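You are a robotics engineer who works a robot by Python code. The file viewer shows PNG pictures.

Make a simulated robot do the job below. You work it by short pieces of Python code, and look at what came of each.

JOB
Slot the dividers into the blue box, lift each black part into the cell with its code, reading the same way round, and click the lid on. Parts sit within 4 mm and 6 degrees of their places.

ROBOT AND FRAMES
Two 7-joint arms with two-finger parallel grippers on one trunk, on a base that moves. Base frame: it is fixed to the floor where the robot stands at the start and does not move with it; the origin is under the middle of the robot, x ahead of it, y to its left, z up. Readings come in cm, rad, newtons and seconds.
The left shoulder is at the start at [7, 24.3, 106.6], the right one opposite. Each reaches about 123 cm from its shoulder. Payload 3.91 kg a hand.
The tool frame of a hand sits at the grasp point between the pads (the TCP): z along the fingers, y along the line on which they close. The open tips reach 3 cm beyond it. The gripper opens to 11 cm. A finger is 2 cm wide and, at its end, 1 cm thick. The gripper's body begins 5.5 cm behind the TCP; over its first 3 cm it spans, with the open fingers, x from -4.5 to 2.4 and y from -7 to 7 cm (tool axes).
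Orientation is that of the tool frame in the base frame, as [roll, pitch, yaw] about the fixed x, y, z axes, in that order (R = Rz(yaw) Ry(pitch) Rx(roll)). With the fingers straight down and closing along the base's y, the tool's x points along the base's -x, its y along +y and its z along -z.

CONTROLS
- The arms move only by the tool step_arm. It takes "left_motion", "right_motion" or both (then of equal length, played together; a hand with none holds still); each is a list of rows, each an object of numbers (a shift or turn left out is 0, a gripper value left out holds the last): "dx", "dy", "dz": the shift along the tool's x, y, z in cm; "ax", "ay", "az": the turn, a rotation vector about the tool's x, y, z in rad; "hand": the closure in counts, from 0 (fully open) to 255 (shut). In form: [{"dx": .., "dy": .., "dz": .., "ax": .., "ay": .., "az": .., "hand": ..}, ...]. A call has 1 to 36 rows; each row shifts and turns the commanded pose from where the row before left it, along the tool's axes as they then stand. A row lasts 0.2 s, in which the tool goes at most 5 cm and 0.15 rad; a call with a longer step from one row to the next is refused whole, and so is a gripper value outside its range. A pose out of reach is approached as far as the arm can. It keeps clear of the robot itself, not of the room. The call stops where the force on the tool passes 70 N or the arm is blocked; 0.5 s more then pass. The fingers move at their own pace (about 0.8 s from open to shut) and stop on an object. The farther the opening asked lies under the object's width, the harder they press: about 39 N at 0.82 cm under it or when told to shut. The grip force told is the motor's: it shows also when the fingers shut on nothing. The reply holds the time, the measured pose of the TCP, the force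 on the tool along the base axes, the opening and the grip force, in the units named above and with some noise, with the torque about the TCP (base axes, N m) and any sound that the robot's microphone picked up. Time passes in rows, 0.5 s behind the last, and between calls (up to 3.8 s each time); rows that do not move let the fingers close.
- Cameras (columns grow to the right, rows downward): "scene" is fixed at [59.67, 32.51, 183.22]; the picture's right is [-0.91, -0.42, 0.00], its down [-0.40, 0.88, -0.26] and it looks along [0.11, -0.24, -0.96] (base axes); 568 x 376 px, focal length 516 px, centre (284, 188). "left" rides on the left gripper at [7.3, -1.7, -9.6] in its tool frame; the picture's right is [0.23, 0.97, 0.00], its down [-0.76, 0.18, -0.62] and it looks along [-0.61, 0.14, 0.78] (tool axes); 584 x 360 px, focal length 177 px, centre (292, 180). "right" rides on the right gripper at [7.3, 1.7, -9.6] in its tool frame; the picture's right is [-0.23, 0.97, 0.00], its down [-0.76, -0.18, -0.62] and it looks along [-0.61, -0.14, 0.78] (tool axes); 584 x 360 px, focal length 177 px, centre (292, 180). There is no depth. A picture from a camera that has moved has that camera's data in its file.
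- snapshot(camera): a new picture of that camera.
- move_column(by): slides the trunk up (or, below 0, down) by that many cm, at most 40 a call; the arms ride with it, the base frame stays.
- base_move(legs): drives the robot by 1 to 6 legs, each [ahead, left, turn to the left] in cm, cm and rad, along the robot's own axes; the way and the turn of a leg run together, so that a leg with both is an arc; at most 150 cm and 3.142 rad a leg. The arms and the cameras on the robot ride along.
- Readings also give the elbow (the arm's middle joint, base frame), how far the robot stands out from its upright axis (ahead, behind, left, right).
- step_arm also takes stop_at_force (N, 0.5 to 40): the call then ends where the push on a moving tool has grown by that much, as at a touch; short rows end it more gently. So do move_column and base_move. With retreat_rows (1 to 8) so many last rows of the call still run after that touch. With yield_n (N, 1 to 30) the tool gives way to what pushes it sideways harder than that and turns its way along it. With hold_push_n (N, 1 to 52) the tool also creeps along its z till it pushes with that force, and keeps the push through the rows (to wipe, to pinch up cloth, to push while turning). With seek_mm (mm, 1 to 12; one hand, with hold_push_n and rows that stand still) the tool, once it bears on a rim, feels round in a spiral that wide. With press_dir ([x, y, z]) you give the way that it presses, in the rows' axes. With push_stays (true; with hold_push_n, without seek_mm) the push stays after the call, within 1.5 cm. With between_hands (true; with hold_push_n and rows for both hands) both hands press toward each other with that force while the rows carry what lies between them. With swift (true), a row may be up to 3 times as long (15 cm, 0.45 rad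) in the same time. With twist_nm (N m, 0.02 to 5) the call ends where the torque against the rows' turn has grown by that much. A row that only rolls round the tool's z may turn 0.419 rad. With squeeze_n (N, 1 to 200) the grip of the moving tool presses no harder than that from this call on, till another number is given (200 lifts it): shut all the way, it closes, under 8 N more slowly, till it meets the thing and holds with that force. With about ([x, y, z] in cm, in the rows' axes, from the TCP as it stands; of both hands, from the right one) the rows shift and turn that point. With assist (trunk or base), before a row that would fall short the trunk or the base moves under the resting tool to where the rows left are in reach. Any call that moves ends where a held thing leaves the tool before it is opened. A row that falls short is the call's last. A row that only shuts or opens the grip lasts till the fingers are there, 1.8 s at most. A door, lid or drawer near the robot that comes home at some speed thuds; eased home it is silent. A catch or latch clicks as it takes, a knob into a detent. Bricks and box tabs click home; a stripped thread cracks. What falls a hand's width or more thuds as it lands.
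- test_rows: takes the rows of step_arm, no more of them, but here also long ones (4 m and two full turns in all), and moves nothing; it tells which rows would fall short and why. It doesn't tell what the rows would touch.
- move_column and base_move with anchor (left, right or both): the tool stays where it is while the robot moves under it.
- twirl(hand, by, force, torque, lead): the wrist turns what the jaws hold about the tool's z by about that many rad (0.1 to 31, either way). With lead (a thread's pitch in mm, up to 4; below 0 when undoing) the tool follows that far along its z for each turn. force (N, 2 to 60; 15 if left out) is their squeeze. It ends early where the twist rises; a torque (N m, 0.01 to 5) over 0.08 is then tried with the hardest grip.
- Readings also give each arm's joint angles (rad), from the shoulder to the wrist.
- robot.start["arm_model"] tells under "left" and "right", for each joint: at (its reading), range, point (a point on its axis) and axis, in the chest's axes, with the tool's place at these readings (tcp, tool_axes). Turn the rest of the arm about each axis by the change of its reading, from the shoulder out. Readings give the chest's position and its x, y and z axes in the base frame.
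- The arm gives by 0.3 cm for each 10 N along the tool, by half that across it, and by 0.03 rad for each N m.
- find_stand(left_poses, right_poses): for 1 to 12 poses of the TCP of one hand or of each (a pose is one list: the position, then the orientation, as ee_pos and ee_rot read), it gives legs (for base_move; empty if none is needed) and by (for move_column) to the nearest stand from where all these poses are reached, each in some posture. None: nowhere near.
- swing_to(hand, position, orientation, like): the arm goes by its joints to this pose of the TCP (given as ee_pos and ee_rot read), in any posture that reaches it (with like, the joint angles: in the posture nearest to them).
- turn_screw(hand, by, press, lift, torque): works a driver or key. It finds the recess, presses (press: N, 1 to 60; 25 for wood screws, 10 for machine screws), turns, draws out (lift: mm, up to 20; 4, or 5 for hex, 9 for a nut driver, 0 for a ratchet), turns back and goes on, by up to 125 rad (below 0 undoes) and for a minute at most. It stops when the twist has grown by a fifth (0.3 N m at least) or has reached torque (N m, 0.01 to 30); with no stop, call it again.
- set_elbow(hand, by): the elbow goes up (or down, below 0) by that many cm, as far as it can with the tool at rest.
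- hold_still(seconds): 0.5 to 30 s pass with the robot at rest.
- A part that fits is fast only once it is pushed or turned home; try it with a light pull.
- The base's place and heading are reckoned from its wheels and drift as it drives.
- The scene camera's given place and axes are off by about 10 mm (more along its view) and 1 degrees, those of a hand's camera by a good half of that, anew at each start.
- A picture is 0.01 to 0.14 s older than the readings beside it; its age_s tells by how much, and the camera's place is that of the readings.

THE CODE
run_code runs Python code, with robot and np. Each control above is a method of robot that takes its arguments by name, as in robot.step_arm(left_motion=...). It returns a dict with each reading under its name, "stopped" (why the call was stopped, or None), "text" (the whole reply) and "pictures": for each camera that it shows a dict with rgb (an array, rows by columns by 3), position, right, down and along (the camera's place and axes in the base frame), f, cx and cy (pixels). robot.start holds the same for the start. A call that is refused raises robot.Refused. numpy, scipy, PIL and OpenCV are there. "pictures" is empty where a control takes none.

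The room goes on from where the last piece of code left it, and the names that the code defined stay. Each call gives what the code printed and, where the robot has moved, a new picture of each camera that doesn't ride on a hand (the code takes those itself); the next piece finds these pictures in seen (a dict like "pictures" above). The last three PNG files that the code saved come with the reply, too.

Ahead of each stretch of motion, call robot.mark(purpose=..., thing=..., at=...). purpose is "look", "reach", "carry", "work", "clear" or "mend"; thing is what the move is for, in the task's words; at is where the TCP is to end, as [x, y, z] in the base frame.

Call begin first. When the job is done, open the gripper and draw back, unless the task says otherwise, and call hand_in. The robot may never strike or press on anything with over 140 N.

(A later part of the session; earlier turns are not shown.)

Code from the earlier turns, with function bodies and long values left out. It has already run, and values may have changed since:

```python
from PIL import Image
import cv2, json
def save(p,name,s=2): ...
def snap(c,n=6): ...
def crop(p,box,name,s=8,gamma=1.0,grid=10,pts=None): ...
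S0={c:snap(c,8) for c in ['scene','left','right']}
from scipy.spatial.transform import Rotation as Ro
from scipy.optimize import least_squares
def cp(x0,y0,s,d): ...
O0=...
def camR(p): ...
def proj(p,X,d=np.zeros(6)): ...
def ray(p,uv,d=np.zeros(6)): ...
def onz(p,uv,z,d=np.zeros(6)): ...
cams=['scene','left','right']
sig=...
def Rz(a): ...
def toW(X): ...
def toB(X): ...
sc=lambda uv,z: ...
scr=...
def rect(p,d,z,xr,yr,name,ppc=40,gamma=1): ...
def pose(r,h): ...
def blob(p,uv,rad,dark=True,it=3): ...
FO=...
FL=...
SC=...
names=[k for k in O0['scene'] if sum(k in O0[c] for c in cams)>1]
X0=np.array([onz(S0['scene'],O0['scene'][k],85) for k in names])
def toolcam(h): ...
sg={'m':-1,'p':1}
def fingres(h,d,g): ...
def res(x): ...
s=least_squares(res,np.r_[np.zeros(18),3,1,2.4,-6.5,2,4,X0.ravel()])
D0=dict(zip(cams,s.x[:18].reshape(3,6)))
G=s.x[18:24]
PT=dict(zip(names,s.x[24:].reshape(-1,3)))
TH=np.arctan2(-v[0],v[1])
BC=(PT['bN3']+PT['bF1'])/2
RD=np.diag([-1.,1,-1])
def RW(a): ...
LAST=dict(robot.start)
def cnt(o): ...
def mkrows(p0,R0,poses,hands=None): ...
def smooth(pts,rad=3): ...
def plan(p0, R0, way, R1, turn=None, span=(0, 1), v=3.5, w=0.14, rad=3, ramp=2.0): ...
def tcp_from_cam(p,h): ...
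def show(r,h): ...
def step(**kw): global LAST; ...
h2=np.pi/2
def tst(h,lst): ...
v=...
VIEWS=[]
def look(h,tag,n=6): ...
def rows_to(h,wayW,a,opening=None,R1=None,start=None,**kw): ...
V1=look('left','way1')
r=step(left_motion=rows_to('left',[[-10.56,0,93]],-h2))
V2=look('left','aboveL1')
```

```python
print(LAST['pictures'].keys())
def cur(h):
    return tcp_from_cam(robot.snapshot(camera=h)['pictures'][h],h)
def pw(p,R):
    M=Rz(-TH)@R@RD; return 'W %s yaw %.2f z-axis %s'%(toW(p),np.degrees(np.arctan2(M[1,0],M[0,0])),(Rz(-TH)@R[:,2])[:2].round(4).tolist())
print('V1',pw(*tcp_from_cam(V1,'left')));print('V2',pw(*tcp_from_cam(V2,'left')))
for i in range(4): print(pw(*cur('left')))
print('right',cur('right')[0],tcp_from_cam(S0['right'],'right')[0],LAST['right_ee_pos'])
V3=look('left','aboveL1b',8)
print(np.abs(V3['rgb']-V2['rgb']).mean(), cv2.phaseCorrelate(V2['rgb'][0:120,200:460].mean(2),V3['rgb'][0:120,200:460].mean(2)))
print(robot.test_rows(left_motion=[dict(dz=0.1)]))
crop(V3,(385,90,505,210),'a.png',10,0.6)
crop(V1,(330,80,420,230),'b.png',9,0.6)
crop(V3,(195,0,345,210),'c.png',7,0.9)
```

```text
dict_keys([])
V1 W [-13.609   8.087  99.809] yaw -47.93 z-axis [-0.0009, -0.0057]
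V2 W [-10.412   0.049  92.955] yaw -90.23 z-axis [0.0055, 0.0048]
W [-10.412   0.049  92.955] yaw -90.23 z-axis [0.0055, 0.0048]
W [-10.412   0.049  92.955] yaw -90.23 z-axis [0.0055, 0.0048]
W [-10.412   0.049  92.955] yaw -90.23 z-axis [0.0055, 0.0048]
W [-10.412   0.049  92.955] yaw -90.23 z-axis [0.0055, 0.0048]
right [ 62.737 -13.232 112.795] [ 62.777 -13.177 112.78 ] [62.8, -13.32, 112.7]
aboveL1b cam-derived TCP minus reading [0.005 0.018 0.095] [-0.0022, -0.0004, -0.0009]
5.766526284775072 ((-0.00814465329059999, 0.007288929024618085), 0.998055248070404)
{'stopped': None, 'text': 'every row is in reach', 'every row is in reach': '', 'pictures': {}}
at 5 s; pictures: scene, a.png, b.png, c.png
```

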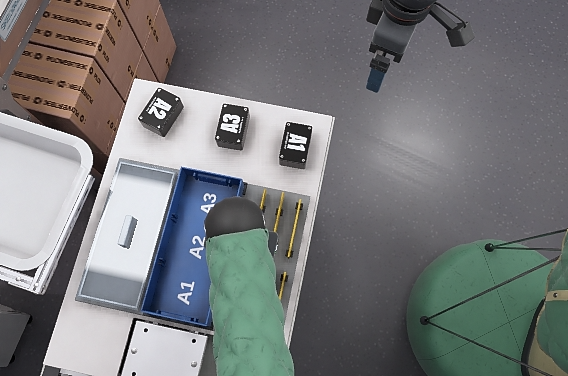

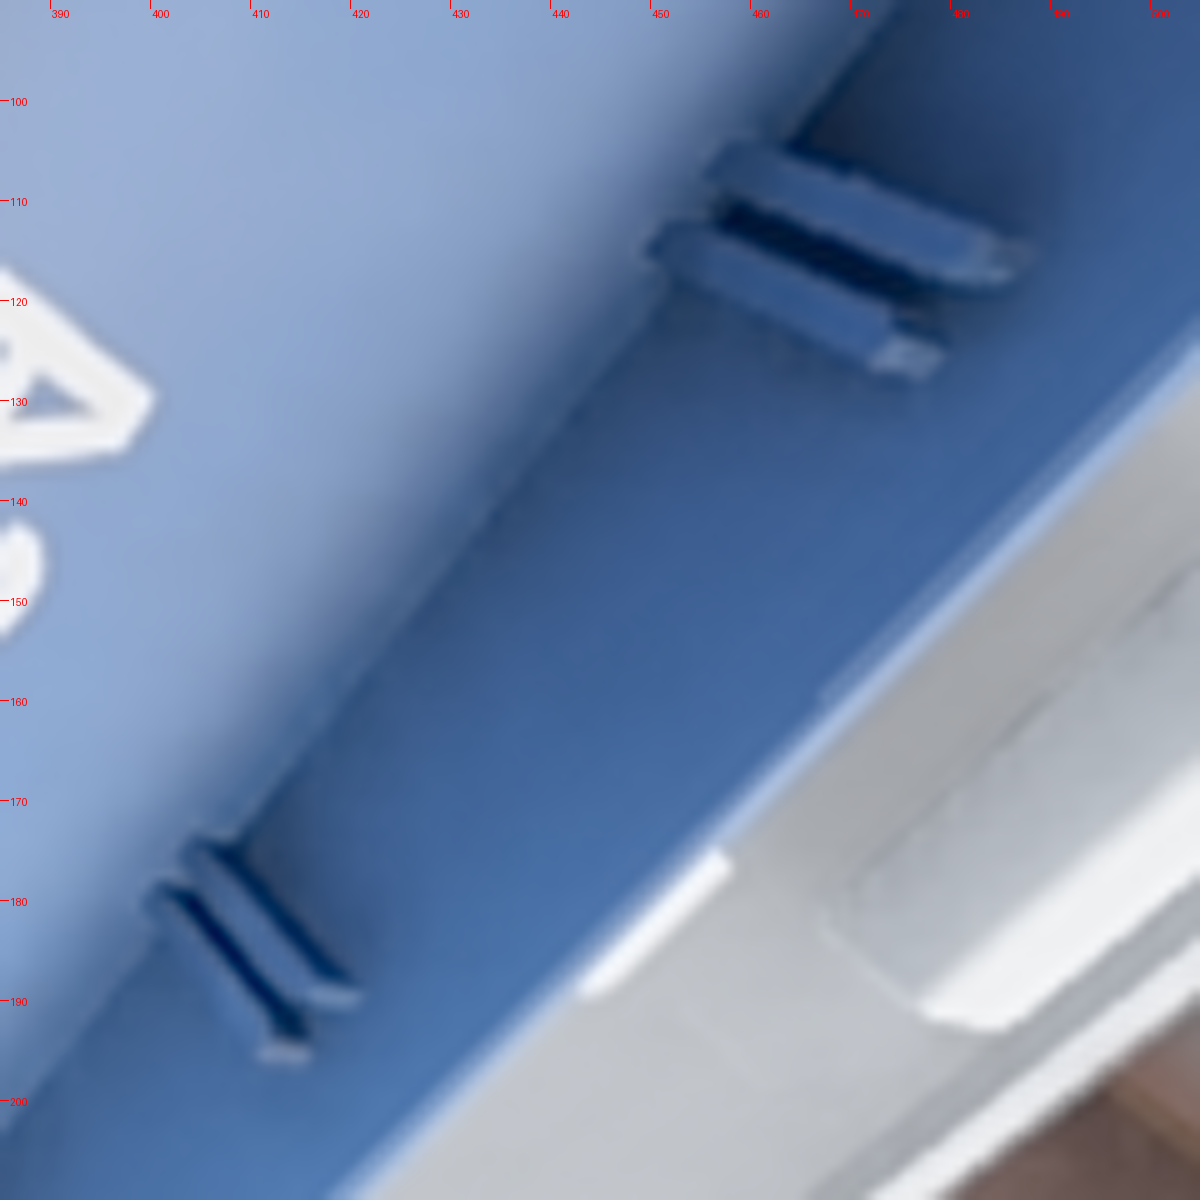

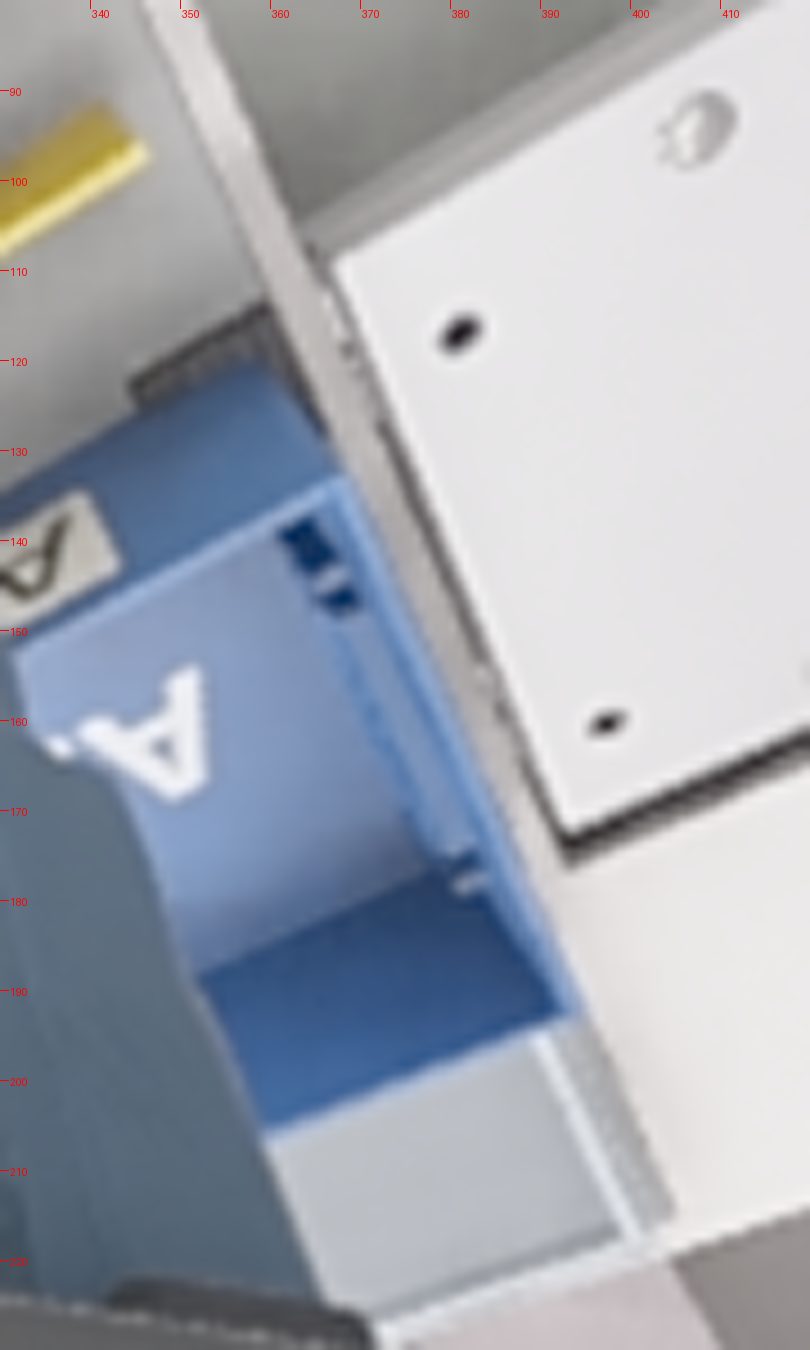

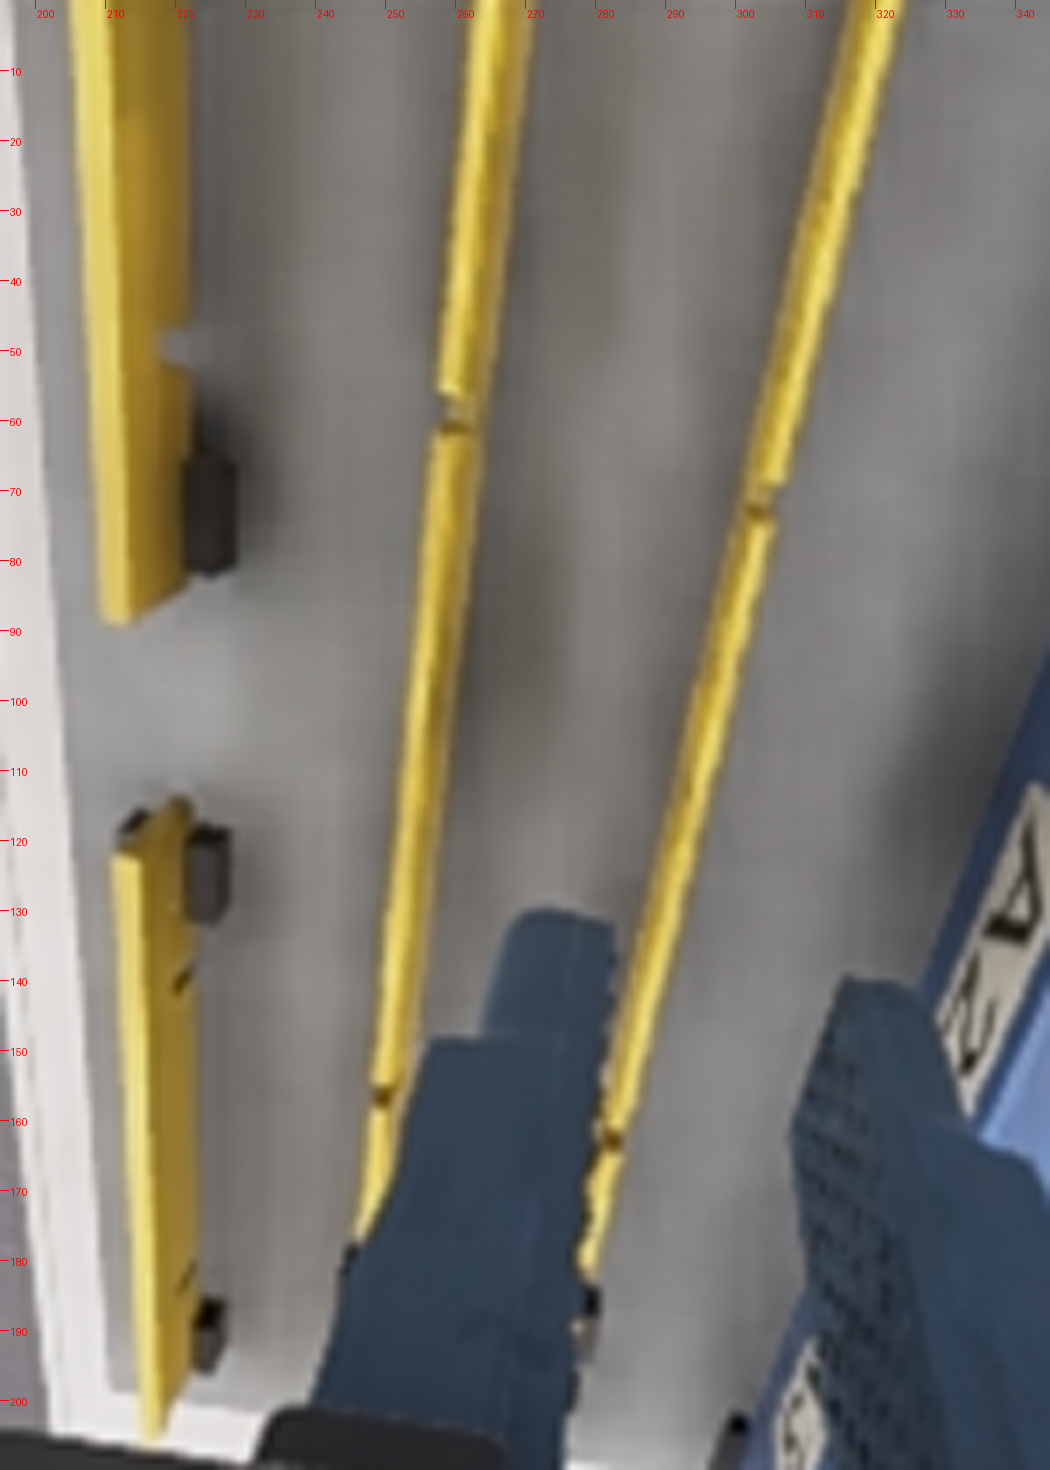

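```python
import time,os; print(os.cpu_count())
for c in cams: S0[c]['cam']=c; S0[c]['obs']=O0[c]; S0[c]['tag']='start'
V1['obs']={**cp(0,0,3,dict(Sb_b=(932,116),Sb_a=(696,315),Sa_b=(652,352),Sa_a=(499,481),L2b=(997,204),L2n1=(804,345),L2n3=(666,447),L2a=(553,531),L1n3=(718,498),L1a=(606,571),mat1=(944,27),mat3=(481,444))),**cp(330,80,9,dict(L1b=(146,149),bN1=(343,470),bF1=(584,1014)))}
V3['obs']=cp(195,0,7,dict(Sb_a=(117,624),Sa_b=(125,856),Sa_a=(152,1446),L2n1=(449,415),L1n1=(768,504),L2n3=(381,1094),L1n3=(614,1139)))
VS=[S0['scene'],S0['left'],S0['right'],V1,V3]
sv=np.array([.05,.05,.05,.001,.001,.001])
def res(x):
    D=dict(zip(cams,x[:18].reshape(3,6)));g=x[18:24];E=x[24:54].reshape(5,6);X=x[54:].reshape(-1,3);r=[(g[0]-3)/0.1,(g[1]-1)/0.05]
    for c in cams:
        r+=list(D[c]/sig[c])
        if c!='scene': r+=fingres(c,D[c],g)
    for e,V in zip(E,VS):
        r+=list(e/sv); js=[j for j,k in enumerate(names) if k in V['obs']]
        r+=list(((proj(V,X[js],D[V['cam']]+e)-[V['obs'][names[j]] for j in js])/0.3).ravel())
    r+=[(X[names.index(a),2]-X[names.index(b),2])/0.04 for a,b in [('L1a','L1b'),('L2a','L2b'),('bN3','bN1'),('bN1','bF1'),('mat1','mat3'),('Sa_b','L1n3'),('Sb_a','L1n1')]]
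    return np.array(r)
s=least_squares(res,np.r_[np.ravel([D0[c] for c in cams]),G,np.zeros(30),np.ravel([PT[k] for k in names])])
print(s.cost,len(s.fun)); D1=dict(zip(cams,s.x[:18].reshape(3,6))); G=s.x[18:24]; print(G); print(s.x[24:54].reshape(5,6))
for V,e in zip(VS,s.x[24:54].reshape(5,6)): V['e']=e.copy()
for c in cams: print(c,D1[c][:3],np.degrees(D1[c][3:]))
PT=dict(zip(names,s.x[54:].reshape(-1,3)))
v=PT['bN1']-PT['bN3']+PT['L1b']-PT['L1a']+PT['L2b']-PT['L2a']
TH=np.arctan2(-v[0],v[1]); BC=(PT['bN3']+PT['bF1'])/2; BC[2]=0
print(TH,np.degrees(TH),BC)
for k in names: print(k,toW(PT[k]))
def onW(V,uv,ax,val,D=None):
    c,v=ray(V,uv,(D or D1)[V['cam']]+V.get('e',0)); c=toW(c); v=v@Rz(TH); return c+v*(val-c[ax])/v[ax]
for k,uv in cp(385,90,10,dict(fl1=(790,148),fl2=(668,288),r1a=(733,140),r1b=(703,180),r2a=(672,220),r2b=(643,255),fl3=(245,825),r3a=(197,835),r4b=(143,903))).items(): print(k,onW(V3,uv,2,82.25))
for k,uv in cp(385,90,10,dict(t1=(985,232),t1b=(945,280),t2a=(892,322),t2=(868,365),t3=(305,992),t4=(256,1055))).items(): print(k,onW(V3,uv,0,5.4))
for k,uv in cp(330,80,9,dict(a=(330,580),b=(343,603),c=(460,862),d=(468,883),e=(320,620),f=(445,868))).items(): print(k,onW(V1,uv,2,85.2))
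for k,uv in cp(195,0,7,dict(n1=(188,325),n2=(190,368),n3=(194,968),n4=(195,1265),c1=(235,455),c2=(235,570))).items(): print(k,onW(V3,uv,2,82.0))
```

```text
2
65.40722889493185 281
[ 2.969  0.951  2.299 -6.269  2.471  4.507]
[[-0.003  0.001  0.001  0.     0.    -0.   ]
 [-0.039  0.029 -0.006 -0.001 -0.     0.   ]
 [-0.007  0.001  0.004  0.    -0.     0.   ]
 [ 0.004  0.007 -0.034  0.     0.    -0.001]
 [-0.003 -0.059  0.018  0.     0.     0.   ]]
scene [-0.573  0.146  0.645] [ 0.738  0.252 -0.396]
left [-0.276  0.447  1.655] [ 0.013  0.091 -0.107]
right [ 0.238 -0.375 -0.331] [ 0.375 -0.404 -0.32 ]
0.22990421402608918 13.172541155967295 [82.003 24.339  0.   ]
bN3 [ -6.057 -13.878  87.567]
bN1 [-6.076 13.947 87.533]
bF1 [ 6.057 13.878 87.555]
mat3 [-19.537 -14.78   82.142]
mat1 [-19.528  14.676  82.143]
L1a [-10.574 -13.636  85.115]
L1b [-10.559  13.654  85.104]
L2a [-14.169 -13.647  85.085]
L2b [-14.164  13.611  85.086]
Sa_a [-17.755 -13.022  85.129]
Sa_b [-17.758  -1.454  85.096]
Sb_a [-17.753   1.39   85.107]
Sb_b [-17.721  12.922  84.794]
L1n3 [-10.577  -4.468  85.103]
L1n1 [-10.526   4.312  85.097]
L2n3 [-14.169  -4.496  85.028]
L2n1 [-14.159   4.325  85.049]
A2b [ 11.214 -28.399  85.702]
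A3a [  1.183 -29.015  85.586]
A3b [ -3.135 -29.101  85.705]
A3c [ -3.248 -22.168  85.625]
A1a [-12.314 -27.702  85.665]
A1b [-16.628 -27.78   85.669]
A1c [-16.75  -20.766  85.696]
A1d [-12.455 -20.732  85.65 ]
fl1 [ 6.673  4.919 82.25 ]
fl2 [ 6.555  3.398 82.25 ]
r1a [ 6.029  4.853 82.25 ]
r1b [ 6.038  4.444 82.25 ]
r2a [ 6.037  4.022 82.25 ]
r2b [ 6.016  3.639 82.25 ]
fl3 [ 6.565 -4.    82.25 ]
r3a [ 6.036 -4.29  82.25 ]
r4b [ 6.016 -5.492 82.25 ]
t1 [ 5.4    4.919 85.844]
t1b [ 5.4    4.498 85.862]
t2a [ 5.4    4.065 85.736]
t2 [ 5.4    3.699 85.846]
t3 [ 5.4   -4.171 85.747]
t4 [ 5.4   -5.151 85.814]
a [-2.963 13.402 85.2  ]
b [-2.447 13.431 85.2  ]
c [ 3.849 13.36  85.2  ]
d [ 4.415 13.331 85.2  ]
e [-2.358 13.017 85.2  ]
f [ 3.833 13.092 85.2  ]
n1 [-17.816   4.219  82.   ]
n2 [-17.796   3.775  82.   ]
n3 [-17.824  -4.638  82.   ]
n4 [-17.864 -11.179  82.   ]
c1 [-17.23    2.949  82.   ]
c2 [-17.216   1.575  82.   ]
at 5 s; pictures: none, as the robot has not moved
```

```python
from scipy.special import ndtr
PAR=dict(bx=0.,by=0.,ba=0.,zm=82.12,bw=6.06,bl=13.9,wt=0.24,zt=87.55,zf=83.03,dt=0.30,dh=3.0,Ll=13.63,Sl=5.78,sx=3.17,sy=4.40,nw=0.4,rp=0.42,rw=0.36,rh=2.9,eb=0.7,mx0=-19.53,mx1=20.6,my=14.73,
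 L1x=-10.56,L1y=0.,L1a=0.,L1z=0.,L1t=0.,L1r=0.,L2x=-14.16,L2y=0.,L2a=0.,L2z=0.,L2t=0.,L2r=0.,Sax=-17.76,Say=-7.2,Saa=0.,Saz=0.,Sat=0.,Sar=0.,Sbx=-17.76,Sby=7.2,Sba=0.,Sbz=0.,Sbt=0.,Sbr=0.)
def cub(x0,x1,y0,y1,z0,z1,T):
    return (T[0]+T[1]@np.array([(x0+x1)/2,(y0+y1)/2,(z0+z1)/2]),np.abs([(x1-x0)/2,(y1-y0)/2,(z1-z0)/2]),T[1])
def mul(A,B): return (A[0]+A[1]@B[0],A[1]@B[1])
def seg(T,*pp): return [(T[0]+T[1]@np.array(a,float),T[0]+T[1]@np.array(b,float)) for a,b in zip(pp[:-1],pp[1:])]
def boxedges(x0,x1,y0,y1,z0,z1,T):
    E=[]
    for z in(z0,z1): E+=seg(T,(x0,y0,z),(x1,y0,z),(x1,y1,z),(x0,y1,z),(x0,y0,z))
    for x in(x0,x1):
        for y in(y0,y1): E+=seg(T,(x,y,z0),(x,y,z1))
    return E
def divider(P,k,T):
    L,n=(P['Ll'],P['sy']) if k[0]=='L' else (P['Sl'],P['sx']); t=P['dt']/2;h=P['dh'];w=P['nw']/2
    a,b=(0,h) if k[0]=='L' else (h,0)
    o=[(-L,a),(L,a),(L,b),(n+w,b),(n+w,h/2),(n-w,h/2),(n-w,b),(-n+w,b),(-n+w,h/2),(-n-w,h/2),(-n-w,b),(-L,b),(-L,a)]
    E=[]
    for x in(-t,t): E+=seg(T,*[(x,y,z) for y,z in o])
    for y,z in o[:-1]: E+=seg(T,(-t,y,z),(t,y,z))
    C=[cub(-t,t,-L,L,a,h/2,T)]+[cub(-t,t,y0,y1,0,h,T) for y0,y1 in[(-L,-n-w),(-n+w,n-w),(n+w,L)]]
    return C,E
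def model(P,state):
    T=(toB([P['bx'],P['by'],0]),Rz(TH+P['ba'])); C=[];E=[]
    bw,bl,wt,zt,zf,zm=[P[k] for k in('bw','bl','wt','zt','zf','zm')]; iw,il=bw-wt,bl-wt
    E+=boxedges(-bw,bw,-bl,bl,zm,zt,T)+boxedges(-iw,iw,-il,il,zf,zt,T)
    C+=[cub(-bw,bw,-bl,bl,zm,zf,T)]
    def add(*a): C.append(cub(*a,T)); E.extend(boxedges(*a,T))
    w=P['nw']/2; zr=zf+P['rh']
    for s in(-1,1):
        C+=[cub(s*iw,s*bw,-bl,bl,zm,zt,T),cub(-bw,bw,s*il,s*bl,zm,zt,T)]
        add(-P['sx']+w+P['rw'],P['sx']-w-P['rw'],s*il,s*(il-P['eb']),zf,zr)
        for q in(-1,1):
            for e in(-1,1):
                add(s*iw,s*(iw-P['rp']),q*P['sy']+e*w,q*P['sy']+e*(w+P['rw']),zf,zr)
                add(q*P['sx']+e*w,q*P['sx']+e*(w+P['rw']),s*il,s*(il-P['rp']),zf,zr)
    E+=seg(T,(P['mx1'],-P['my'],zm),(P['mx0'],-P['my'],zm),(P['mx0'],P['my'],zm),(P['mx1'],P['my'],zm))
    nb=len(E)
    for k in state:
        D=mul(T,(np.array([P[k+'x'],P[k+'y'],zm+P[k+'z']]),Rz(P[k+'a'])@Ro.from_rotvec([P[k+'t'],P[k+'r'],0]).as_matrix()))
        c,e=divider(P,k,D); C+=c;E+=e
    return C,np.array(E)
def visible(c,X,C):
    d=X-c; L=np.linalg.norm(d,axis=1); d=d/L[:,None]; ok=np.ones(len(X),bool)
    for cc,hh,R in C:
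        o=(c-cc)@R; dd=d@R; dd[np.abs(dd)<1e-9]=1e-9; h=hh-0.002
        t1=(-h-o)/dd;t2=(h-o)/dd; tn=np.minimum(t1,t2).max(1); tf=np.maximum(t1,t2).min(1)
        ok&=~((tn<tf)&(tf>0)&(tn<L-0.01))
    return ok
def handcubs(rd,h,own):
    T=pose(rd,h); o=rd[h+'_opening']/2; m=0.25; C=[]
    for s in(-1,1): C+=[cub(-1-m,1+m,s*(o-m),s*(o+.9+m),-6,3+m,T),cub(-1-m,1+m,s*(o-m),s*(o+1.35+m),-6,.3+m,T),cub(-1.5,1.5,s*o,s*(o+1.8),-6,-3.7,T)]
    C.append(cub(-4.5,2.45,-7,7,-9,-5.3,T))
    if not own: C+=[cub(-5,5,-6,6,-26,-8,T),cub(3,11,-5,5,-15,-8,T)]
    return C
def camd(P,V,i):
    return np.array([P[V['cam']+str(k)]+P['%s_e%d'%(V['id'],k)] for k in range(6)])
def occl(V):
    rd=V.get('read',robot.start); return handcubs(rd,'left',V['cam']=='left')+handcubs(rd,'right',V['cam']=='right')
def clipnear(V,E):
    z=(E-V['position'])@V['along']-4.0; E=E.copy(); ok=z.max(1)>0
    for a,b in((0,1),(1,0)):
        m=(z[:,a]<0)&ok; t=z[m,a]/(z[m,a]-z[m,b]); E[m,a]+=t[:,None]*(E[m,b]-E[m,a])
    return E,ok
def overlay(P,V,box,name,s=6,gamma=.8):
    C,E=model(P,V['state']); d=camd(P,V,0); c,_=ray(V,(0,0),d); E,ok=clipnear(V,E); E=E[ok]
    X=np.concatenate([a+np.linspace(0,1,max(2,int(np.linalg.norm(np.diff(proj(V,[a,b],d),axis=0))*s/5)))[:,None]*(b-a) for a,b in E])
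    X=X[visible(c,X,C+occl(V))]; uv=proj(V,X,d)
    crop(V,box,name,s,gamma); im=np.array(Image.open(name))
    for u,v in ((uv-box[:2])*s).astype(int):
        if 0<=v<im.shape[0]-1 and 0<=u<im.shape[1]-1: im[v:v+1,u:u+2]=(255,0,0)
    Image.fromarray(im).save(name)
for c in cams:
    for k in range(6): PAR[c+str(k)]=D1[c][k]
for k in range(6): PAR['g%d'%k]=G[k]
NV=[0]
def reg(V,state):
    V['id']='v%d'%NV[0]; NV[0]+=1; V['state']=tuple(state)
    for k in range(6): PAR['%s_e%d'%(V['id'],k)]=V.get('e',np.zeros(6))[k]
for V in VS: reg(V,['L1','L2','Sa','Sb'])
overlay(PAR,V3,(195,0,584,240),'a.png',4); overlay(PAR,V1,(150,0,420,230),'b.png',6); overlay(PAR,S0['right'],(380,0,584,205),'c.png',7)
```

```text
at 5 s; pictures: a.png, b.png, c.png
```

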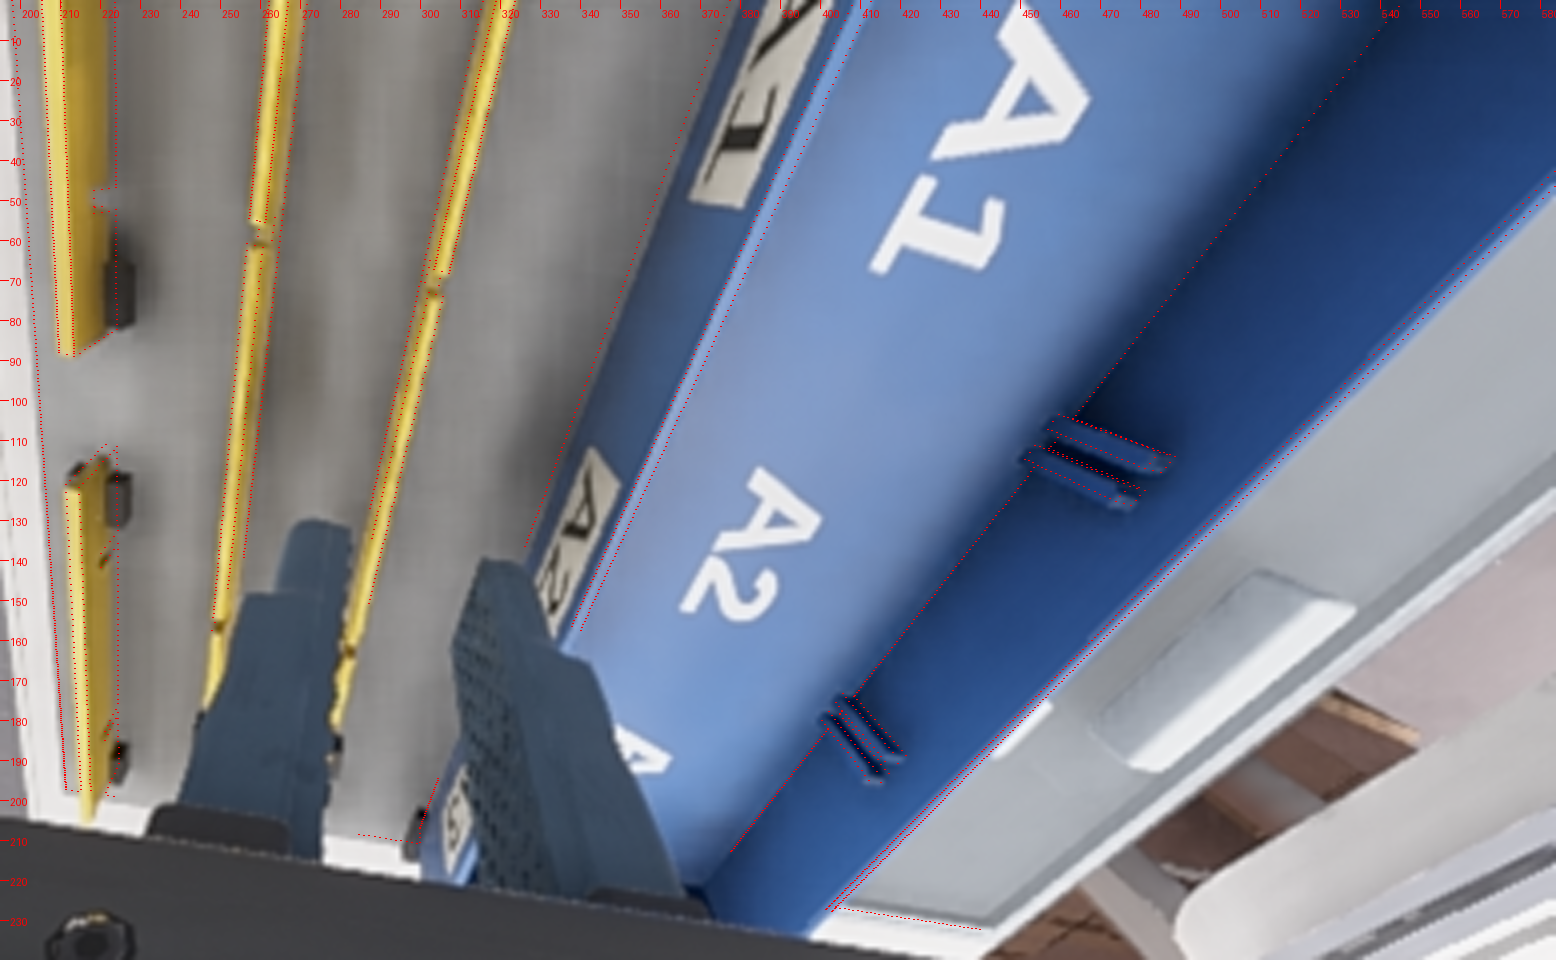

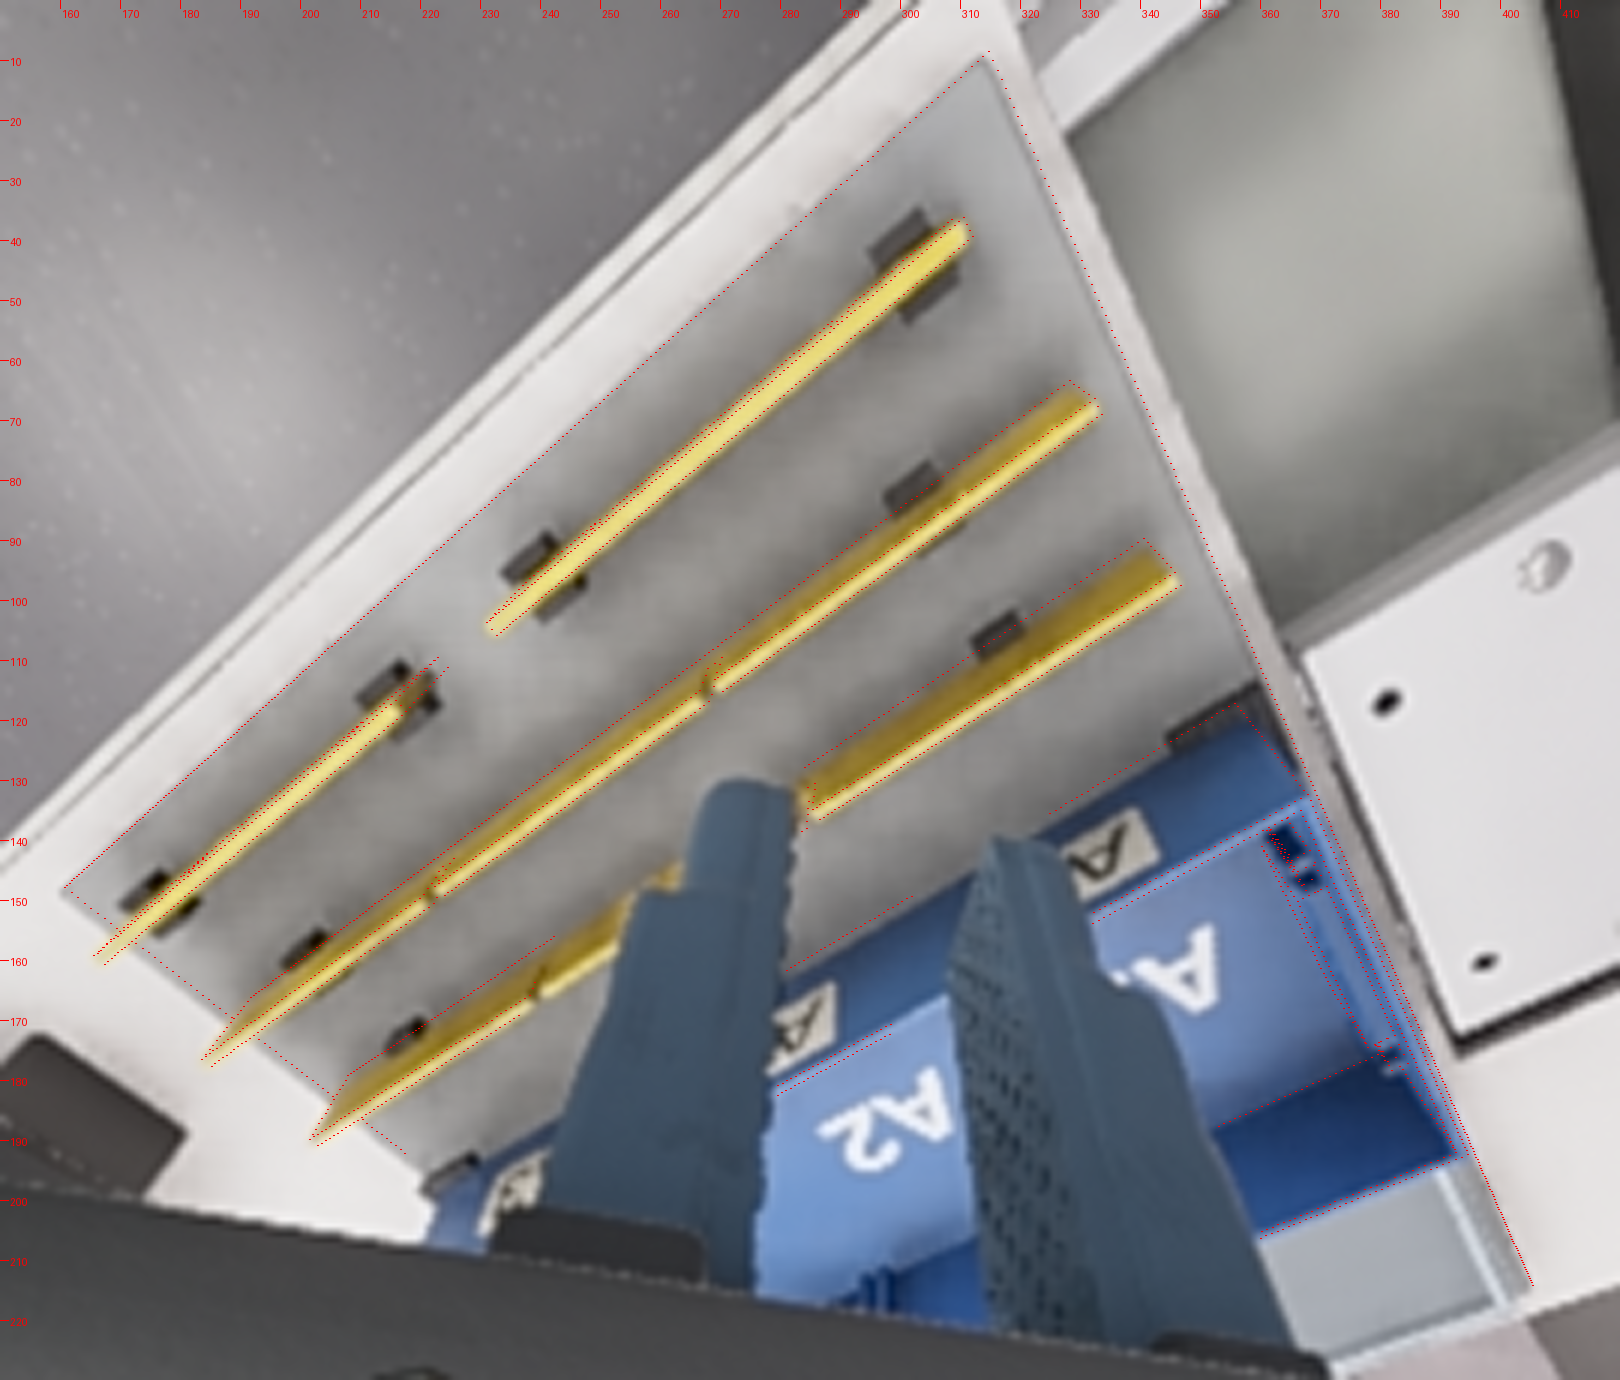

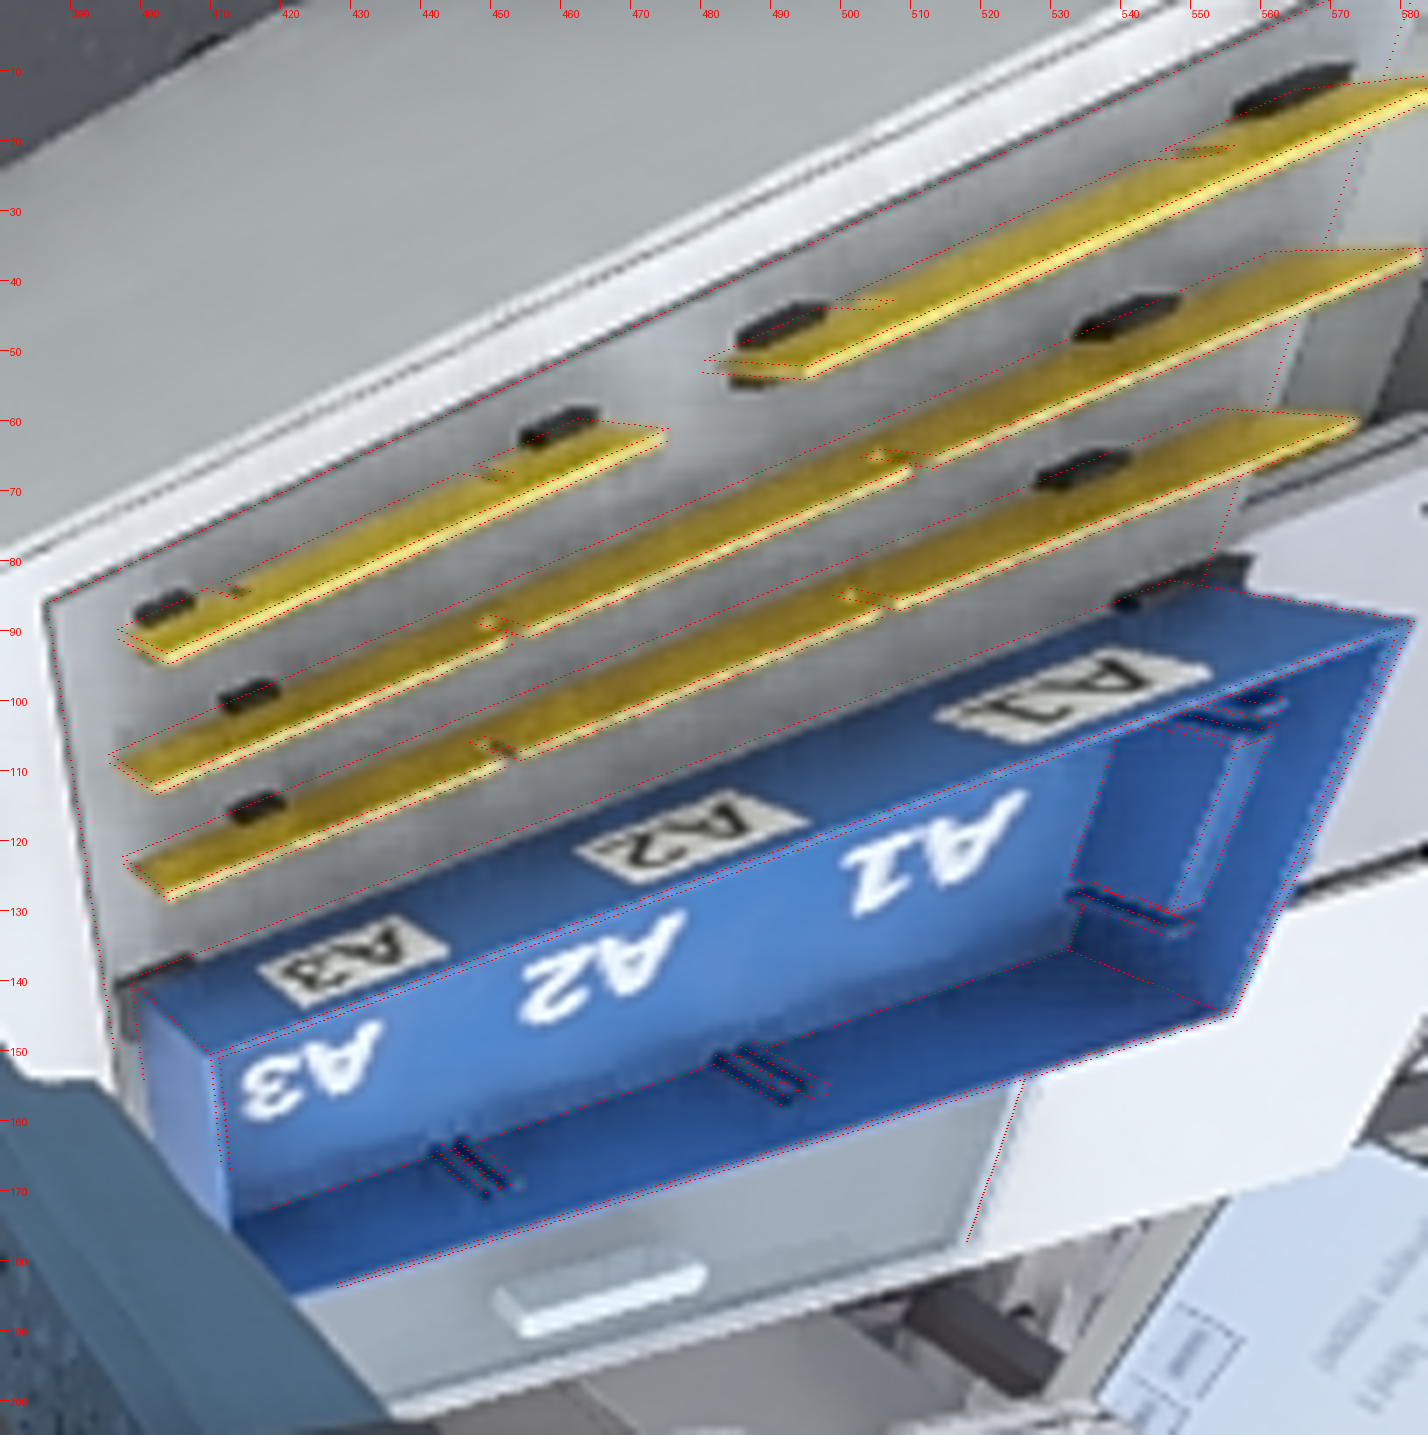

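```python
PAR.update(zm=82.68,dh=2.42,zf=82.99,rp=0.38,rh=2.85,z0=82.08)
_model0=model
def model(P,state):
    C,E=_model0(P,state)
    nb=24+12*18
    T=(toB([P['bx'],P['by'],0]),Rz(TH+P['ba']))
    E=np.concatenate([E[:nb],E[nb+3:]])
    return C,E
XS=np.arange(-4.5,4.51,0.5); KM=5
def cross(c,n,U):   # offset along n where lines U (..,2,2) cross the line c+s*n ; and the parameter on them
    a=U[...,0,:]-c; t=U[...,1,:]-U[...,0,:]; den=n[...,0]*t[...,1]-n[...,1]*t[...,0]; den=np.where(np.abs(den)<1e-9,1e-9,den)
    return (a[...,0]*t[...,1]-a[...,1]*t[...,0])/den,(a[...,0]*n[...,1]-a[...,1]*n[...,0])/den
def profiles(P,V,sp=5):
    C,E=model(P,V['state']); d=camd(P,V,0); cc,ax=ray(V,(V['cx'],V['cy']),d); OC=occl(V)
    E,ok=clipnear(V,E); U=proj(V,E,d); Z=(E-cc)@ax; H,W=V['rgb'].shape[:2]
    Ln=np.linalg.norm(U[:,1]-U[:,0],axis=1); Tn=(U[:,1]-U[:,0])/(Ln[:,None]+1e-9)
    def p3(j,t): 
        w=t/Z[j,1]/(t/Z[j,1]+(1-t)/Z[j,0]); return E[j,0]+w[:,None]*(E[j,1]-E[j,0])
    J=[];Tt=[];HL=[]
    for j in np.where(ok&(Ln>3.0))[0]:
        n=max(1,int((Ln[j]-2)/sp)); J+=[j]*n; Tt+=list((1+(np.arange(n)+.5)/n*(Ln[j]-2))/Ln[j]); HL+=[min(2.,max(0.3,(Ln[j]-3)/2))]*n
    J=np.array(J);Tt=np.array(Tt);HL=np.array(HL); c=U[J,0]+Tt[:,None]*(U[J,1]-U[J,0])
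    m=(c[:,0]>6)&(c[:,0]<W-6)&(c[:,1]>6)&(c[:,1]<H-6); J,Tt,c,HL=J[m],Tt[m],c[m],HL[m]
    m=visible(cc,p3(J,Tt),C+OC); J,Tt,c,HL=J[m],Tt[m],c[m],HL[m]
    t=Tn[J]; n=np.stack([-t[:,1],t[:,0]],1); dist=np.linalg.norm(p3(J,Tt)-cc,axis=1); good=np.ones(len(J),bool)
    for s in(-5,5):
        X=np.array([ray(V,q,d)[1] for q in c+s*n])*dist[:,None]+cc; good&=visible(cc,X,OC)
        if 'mask' in V:
            q=np.clip((c+s*n).astype(int),0,[W-1,H-1]); good&=~V['mask'][q[:,1],q[:,0]]
    sets=[]
    for o in(0,-1,1):
        s,u=cross((c+o*(HL[:,None]+0.6)*t)[:,None],n[:,None],U[None]); M=(np.abs(s)<6)&(u>0)&(u<1)&ok[None]
        ii,jj=np.where(M); M[ii,jj]=visible(cc,p3(jj,u[ii,jj]),C); sets.append((M,s))
    M,s=sets[0]; out=[]
    for i in np.where(good)[0]:
        js=np.where(M[i])[0]; al=np.where(M[i]|sets[1][0][i]|sets[2][0][i])[0]
        if len(js)==0 or len(al)!=len(js) or np.abs(Tn[js]@t[i]).min()<0.96: continue
        js=js[np.argsort(s[i,js])]
        if any(j<J[i] and abs(s[i,j])<2.5 for j in js): continue
        keep=[js[0]]
        for j in js[1:]:
            if s[i,j]-s[i,keep[-1]]>0.35: keep.append(j)
        if len(keep)>KM: continue
        out.append((i,keep+[-1]*(KM-len(keep))))
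    I=np.array([o[0] for o in out]); JJ=np.array([o[1] for o in out]); c,t,n,HL=c[I],t[I],n[I],HL[I]
    g=c[:,None,None]+XS[None,:,None,None]*n[:,None,None]+(np.linspace(-1,1,5)[None,None,:,None]*HL[:,None,None,None])*t[:,None,None]-0.5
    g=g.reshape(len(c),-1,2).astype(np.float32)
    Y=cv2.remap(V['rgb'].astype(np.float32),g[...,0],g[...,1],cv2.INTER_CUBIC).reshape(len(c),len(XS),5,3).mean(2)
    l=Y@[.299,.587,.114]; Y=np.stack([l,.4*(Y[...,2]-l),.4*(Y[...,0]-l)],-1)
    return dict(c=c,n=n,J=JJ,Y=Y)
def epos(P,V,pr,E):
    E,_=clipnear(V,E); U=proj(V,E,camd(P,V,0)); s,_=cross(pr['c'][:,None],pr['n'][:,None],U[pr['J']]); return np.where(pr['J']<0,99.,s)
def pres(pr,s,psf):
    x=XS[None,:,None]-s[:,None,:]; out=[]
    for ch,B in (([0],(1+psf[1])*ndtr(x/psf[0])-psf[1]*ndtr(x/1.5)),([1,2],ndtr(x/psf[2]))):
        A=np.concatenate([B,np.ones(B.shape[:2]+(1,)),np.broadcast_to(XS[None,:,None]*0.008,B.shape[:2]+(1,))],2); At=A.transpose(0,2,1)
        Y=pr['Y'][...,ch]; co=np.linalg.solve(At@A+np.diag([0.004]*KM+[1e-9,0.004]),At@Y)
        out.append(np.concatenate([Y-A@co,0.063*co[:,:KM]],1))
    return np.concatenate(out,2).reshape(len(s),-1)
PSF={}
def fitpsf(P,V):
    from scipy.optimize import minimize
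    pr=profiles(P,V); s=epos(P,V,pr,model(P,V['state'])[1])
    f=lambda q: np.log(np.min([(pres(pr,s+o,q)**2).mean(1) for o in np.arange(-.45,.46,.15)],0)+1).mean()
    q=minimize(f,PSF.get(V['cam'],[.7,.3,1.1]),method='Nelder-Mead',options=dict(maxfev=70)).x; PSF[V['cam']]=q; return q
def fit(P,Vs,free,prior,extra=None,outer=2,inner=4,verbose=True):
    # free: names ; prior: name -> (mean, sigma)
    P=dict(P); geo=lambda k: not(k[0]=='v' and '_e' in k) and k[:-1] not in cams+['g']
    for _ in range(outer):
        prs=[profiles(P,V) for V in Vs]; sts=set(V['state'] for V in Vs)
        Es={st:model(P,st)[1] for st in sts}; s0=[epos(P,V,pr,Es[V['state']]) for V,pr in zip(Vs,prs)]
        dS=[np.zeros(s.shape+(len(free),)) for s in s0]; x0=extra(P) if extra else np.zeros(0); dX=np.zeros((len(x0),len(free)))
        for a,k in enumerate(free):
            Q=dict(P);Q[k]+=1e-4; Eq={st:model(Q,st)[1] for st in sts} if geo(k) else Es
            for i,V in enumerate(Vs):
                if geo(k) or k[:-1]==V['cam'] or k.startswith(V['id']+'_e'): dS[i][...,a]=(epos(Q,V,prs[i],Eq[V['state']])-s0[i])/1e-4
            if extra: dX[:,a]=(extra(Q)-x0)/1e-4
        dx=np.zeros(len(free)); pm=np.array([P[k]-prior[k][0] if k in prior else 0 for k in free]); pw_=np.array([prior[k][1]**-2 if k in prior else 1. for k in free])
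        for it in range(inner):
            Hs=np.diag(pw_)+dX.T@dX; b=pw_*(pm+dx)+dX.T@(x0+dX@dx); info=[]
            for V,pr,s,ds in zip(Vs,prs,s0,dS):
                psf=PSF.get(V['cam'],[.7,.3,1.1]); s=s+ds@dx; r=pres(pr,s,psf)
                Jp=np.stack([(pres(pr,s+0.01*np.eye(KM)[k],psf)-r)/0.01 for k in range(KM)],2)
                sh=Jp.sum(2); I=(sh**2).sum(1); off=-(sh*r).sum(1)/(I+1e-9)
                w=1/(12*((r**2).mean(1)+1.0)+I*0.2**2)/(1+(off/0.6)**2)
                Hk=w[:,None,None]*(Jp.transpose(0,2,1)@Jp); bk=w[:,None]*np.einsum('nrk,nr->nk',Jp,r)
                Hs+=ds.reshape(-1,len(free)).T@(Hk@ds).reshape(-1,len(free)); b+=bk.ravel()@ds.reshape(-1,len(free))
                info.append((V['cam'][0]+':'+V['tag'],len(r),round(float(np.sqrt(np.average(off**2,weights=w*I))),2)))
            dx-=np.linalg.solve(Hs,b)
        for a,k in enumerate(free): P[k]+=dx[a]
    sd=dict(zip(free,np.sqrt(np.diag(np.linalg.inv(Hs)))))
    if verbose: print(info)
    return P,sd
def rep(P,sd,ks): print('  '.join('%s=%.4f±%.4f'%(k,P[k],sd[k]) if sd[k]<0.004 and abs(P[k])<2 else '%s=%.2f±%.2f'%(k,P[k],sd[k]) for k in ks if k in sd))
def extra(P):
    g=[P['g%d'%k] for k in range(6)]
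    return np.concatenate([fingres(h,np.array([P[h+str(k)] for k in range(6)]),g) for h in('left','right')])
PRI={c+str(k):(0,sig[c][k]*1.5) for c in cams for k in range(6)}; PRI.update(g0=(3,.05),g1=(1,.05))
def vfree(Vs):
    ks=[]
    for V in Vs:
        if V['cam']=='scene': continue
        for k in range(6): n='%s_e%d'%(V['id'],k); ks.append(n); PRI.setdefault(n,(0,sv[k]))
    return ks
GEO='bx by ba zm bw bl wt zt zf dt dh Ll Sl sx sy nw rp rw rh eb'.split()
DV=[k+q for k in('L1','L2','Sa','Sb') for q in 'xya']
for k in GEO+DV: PRI[k]=(PAR[k],0.3)
CAMK=[c+str(k) for c in cams for k in range(6)]+['g%d'%k for k in range(6)]
t=time.time()
P1,sd=fit(PAR,VS,GEO+DV+CAMK+vfree(VS),PRI,extra); print(time.time()-t)
for V in (S0['scene'],V3,S0['right']): print(fitpsf(P1,V))
P1,sd=fit(P1,VS,GEO+DV+CAMK+vfree(VS),PRI,extra); print(time.time()-t)
rep(P1,sd,GEO);rep(P1,sd,DV);rep(P1,sd,CAMK);rep(P1,sd,vfree(VS))
overlay(P1,V3,(195,0,584,240),'a.png',4); overlay(P1,S0['scene'],(130,155,310,340),'b.png',8); overlay(P1,S0['right'],(380,0,584,205),'c.png',7)
```

```text
[('s:start', 188, 0.21), ('l:start', 112, 0.13), ('r:start', 277, 0.12), ('l:way1', 176, 0.11), ('l:aboveL1b', 398, 0.15)]
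1.160055160522461
[0.416 0.615 1.125]
[0.783 0.983 1.312]
[0.603 0.497 1.165]
[('s:start', 194, 0.14), ('l:start', 112, 0.13), ('r:start', 281, 0.1), ('l:way1', 181, 0.1), ('l:aboveL1b', 410, 0.14)]
4.499166488647461
bx=0.05±0.05  by=-0.04±0.04  ba=0.0010±0.0014  zm=82.67±0.07  bw=6.09±0.01  bl=13.99±0.02  wt=0.24±0.00  zt=87.55±0.07  zf=82.87±0.07  dt=0.2727±0.0032  dh=2.43±0.02  Ll=13.66±0.25  Sl=5.99±0.18  sx=3.28±0.02  sy=4.39±0.01  nw=0.32±0.02  rp=0.61±0.04  rw=0.42±0.02  rh=2.80±0.02  eb=0.56±0.02
L1x=-10.56±0.02  L1y=0.00±0.30  L1a=-0.0000±0.0007  L2x=-14.17±0.02  L2y=-0.03±0.25  L2a=-0.0001±0.0007  Sax=-17.77±0.03  Say=-7.14±0.18  Saa=-0.0022±0.0016  Sbx=-17.75±0.03  Sby=7.10±0.27  Sba=-0.0019±0.0012
scene0=-0.51±0.29  scene1=0.36±0.43  scene2=0.83±0.14  scene3=0.02±0.00  scene4=0.0035±0.0029  scene5=-0.0086±0.0015  left0=-0.27±0.02  left1=0.40±0.03  left2=1.68±0.04  left3=-0.0022±0.0010  left4=0.0012±0.0012  left5=-0.0032±0.0011  right0=0.24±0.02  right1=-0.42±0.04  right2=-0.31±0.05  right3=0.0046±0.0016  right4=-0.0069±0.0013  right5=-0.0053±0.0012  g0=2.99±0.05  g1=0.95±0.01  g2=2.31±0.03  g3=-6.23±0.06  g4=2.47±0.02  g5=4.51±0.03
v1_e0=-0.05±0.04  v1_e1=0.03±0.04  v1_e2=0.00±0.04  v1_e3=0.0003±0.0009  v1_e4=-0.0013±0.0008  v1_e5=0.0012±0.0007  v2_e0=-0.00±0.05  v2_e1=-0.01±0.04  v2_e2=-0.02±0.05  v2_e3=0.0001±0.0009  v2_e4=-0.0000±0.0009  v2_e5=0.0003±0.0009  v3_e0=-0.01±0.03  v3_e1=0.00±0.03  v3_e2=-0.03±0.03  v3_e3=0.0001±0.0009  v3_e4=-0.0002±0.0008  v3_e5=-0.0002±0.0007  v4_e0=0.03±0.04  v4_e1=-0.06±0.03  v4_e2=0.01±0.03  v4_e3=-0.0004±0.0008  v4_e4=0.0012±0.0008  v4_e5=-0.0016±0.0007
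at 5 s; pictures: a.png, b.png, c.png
```

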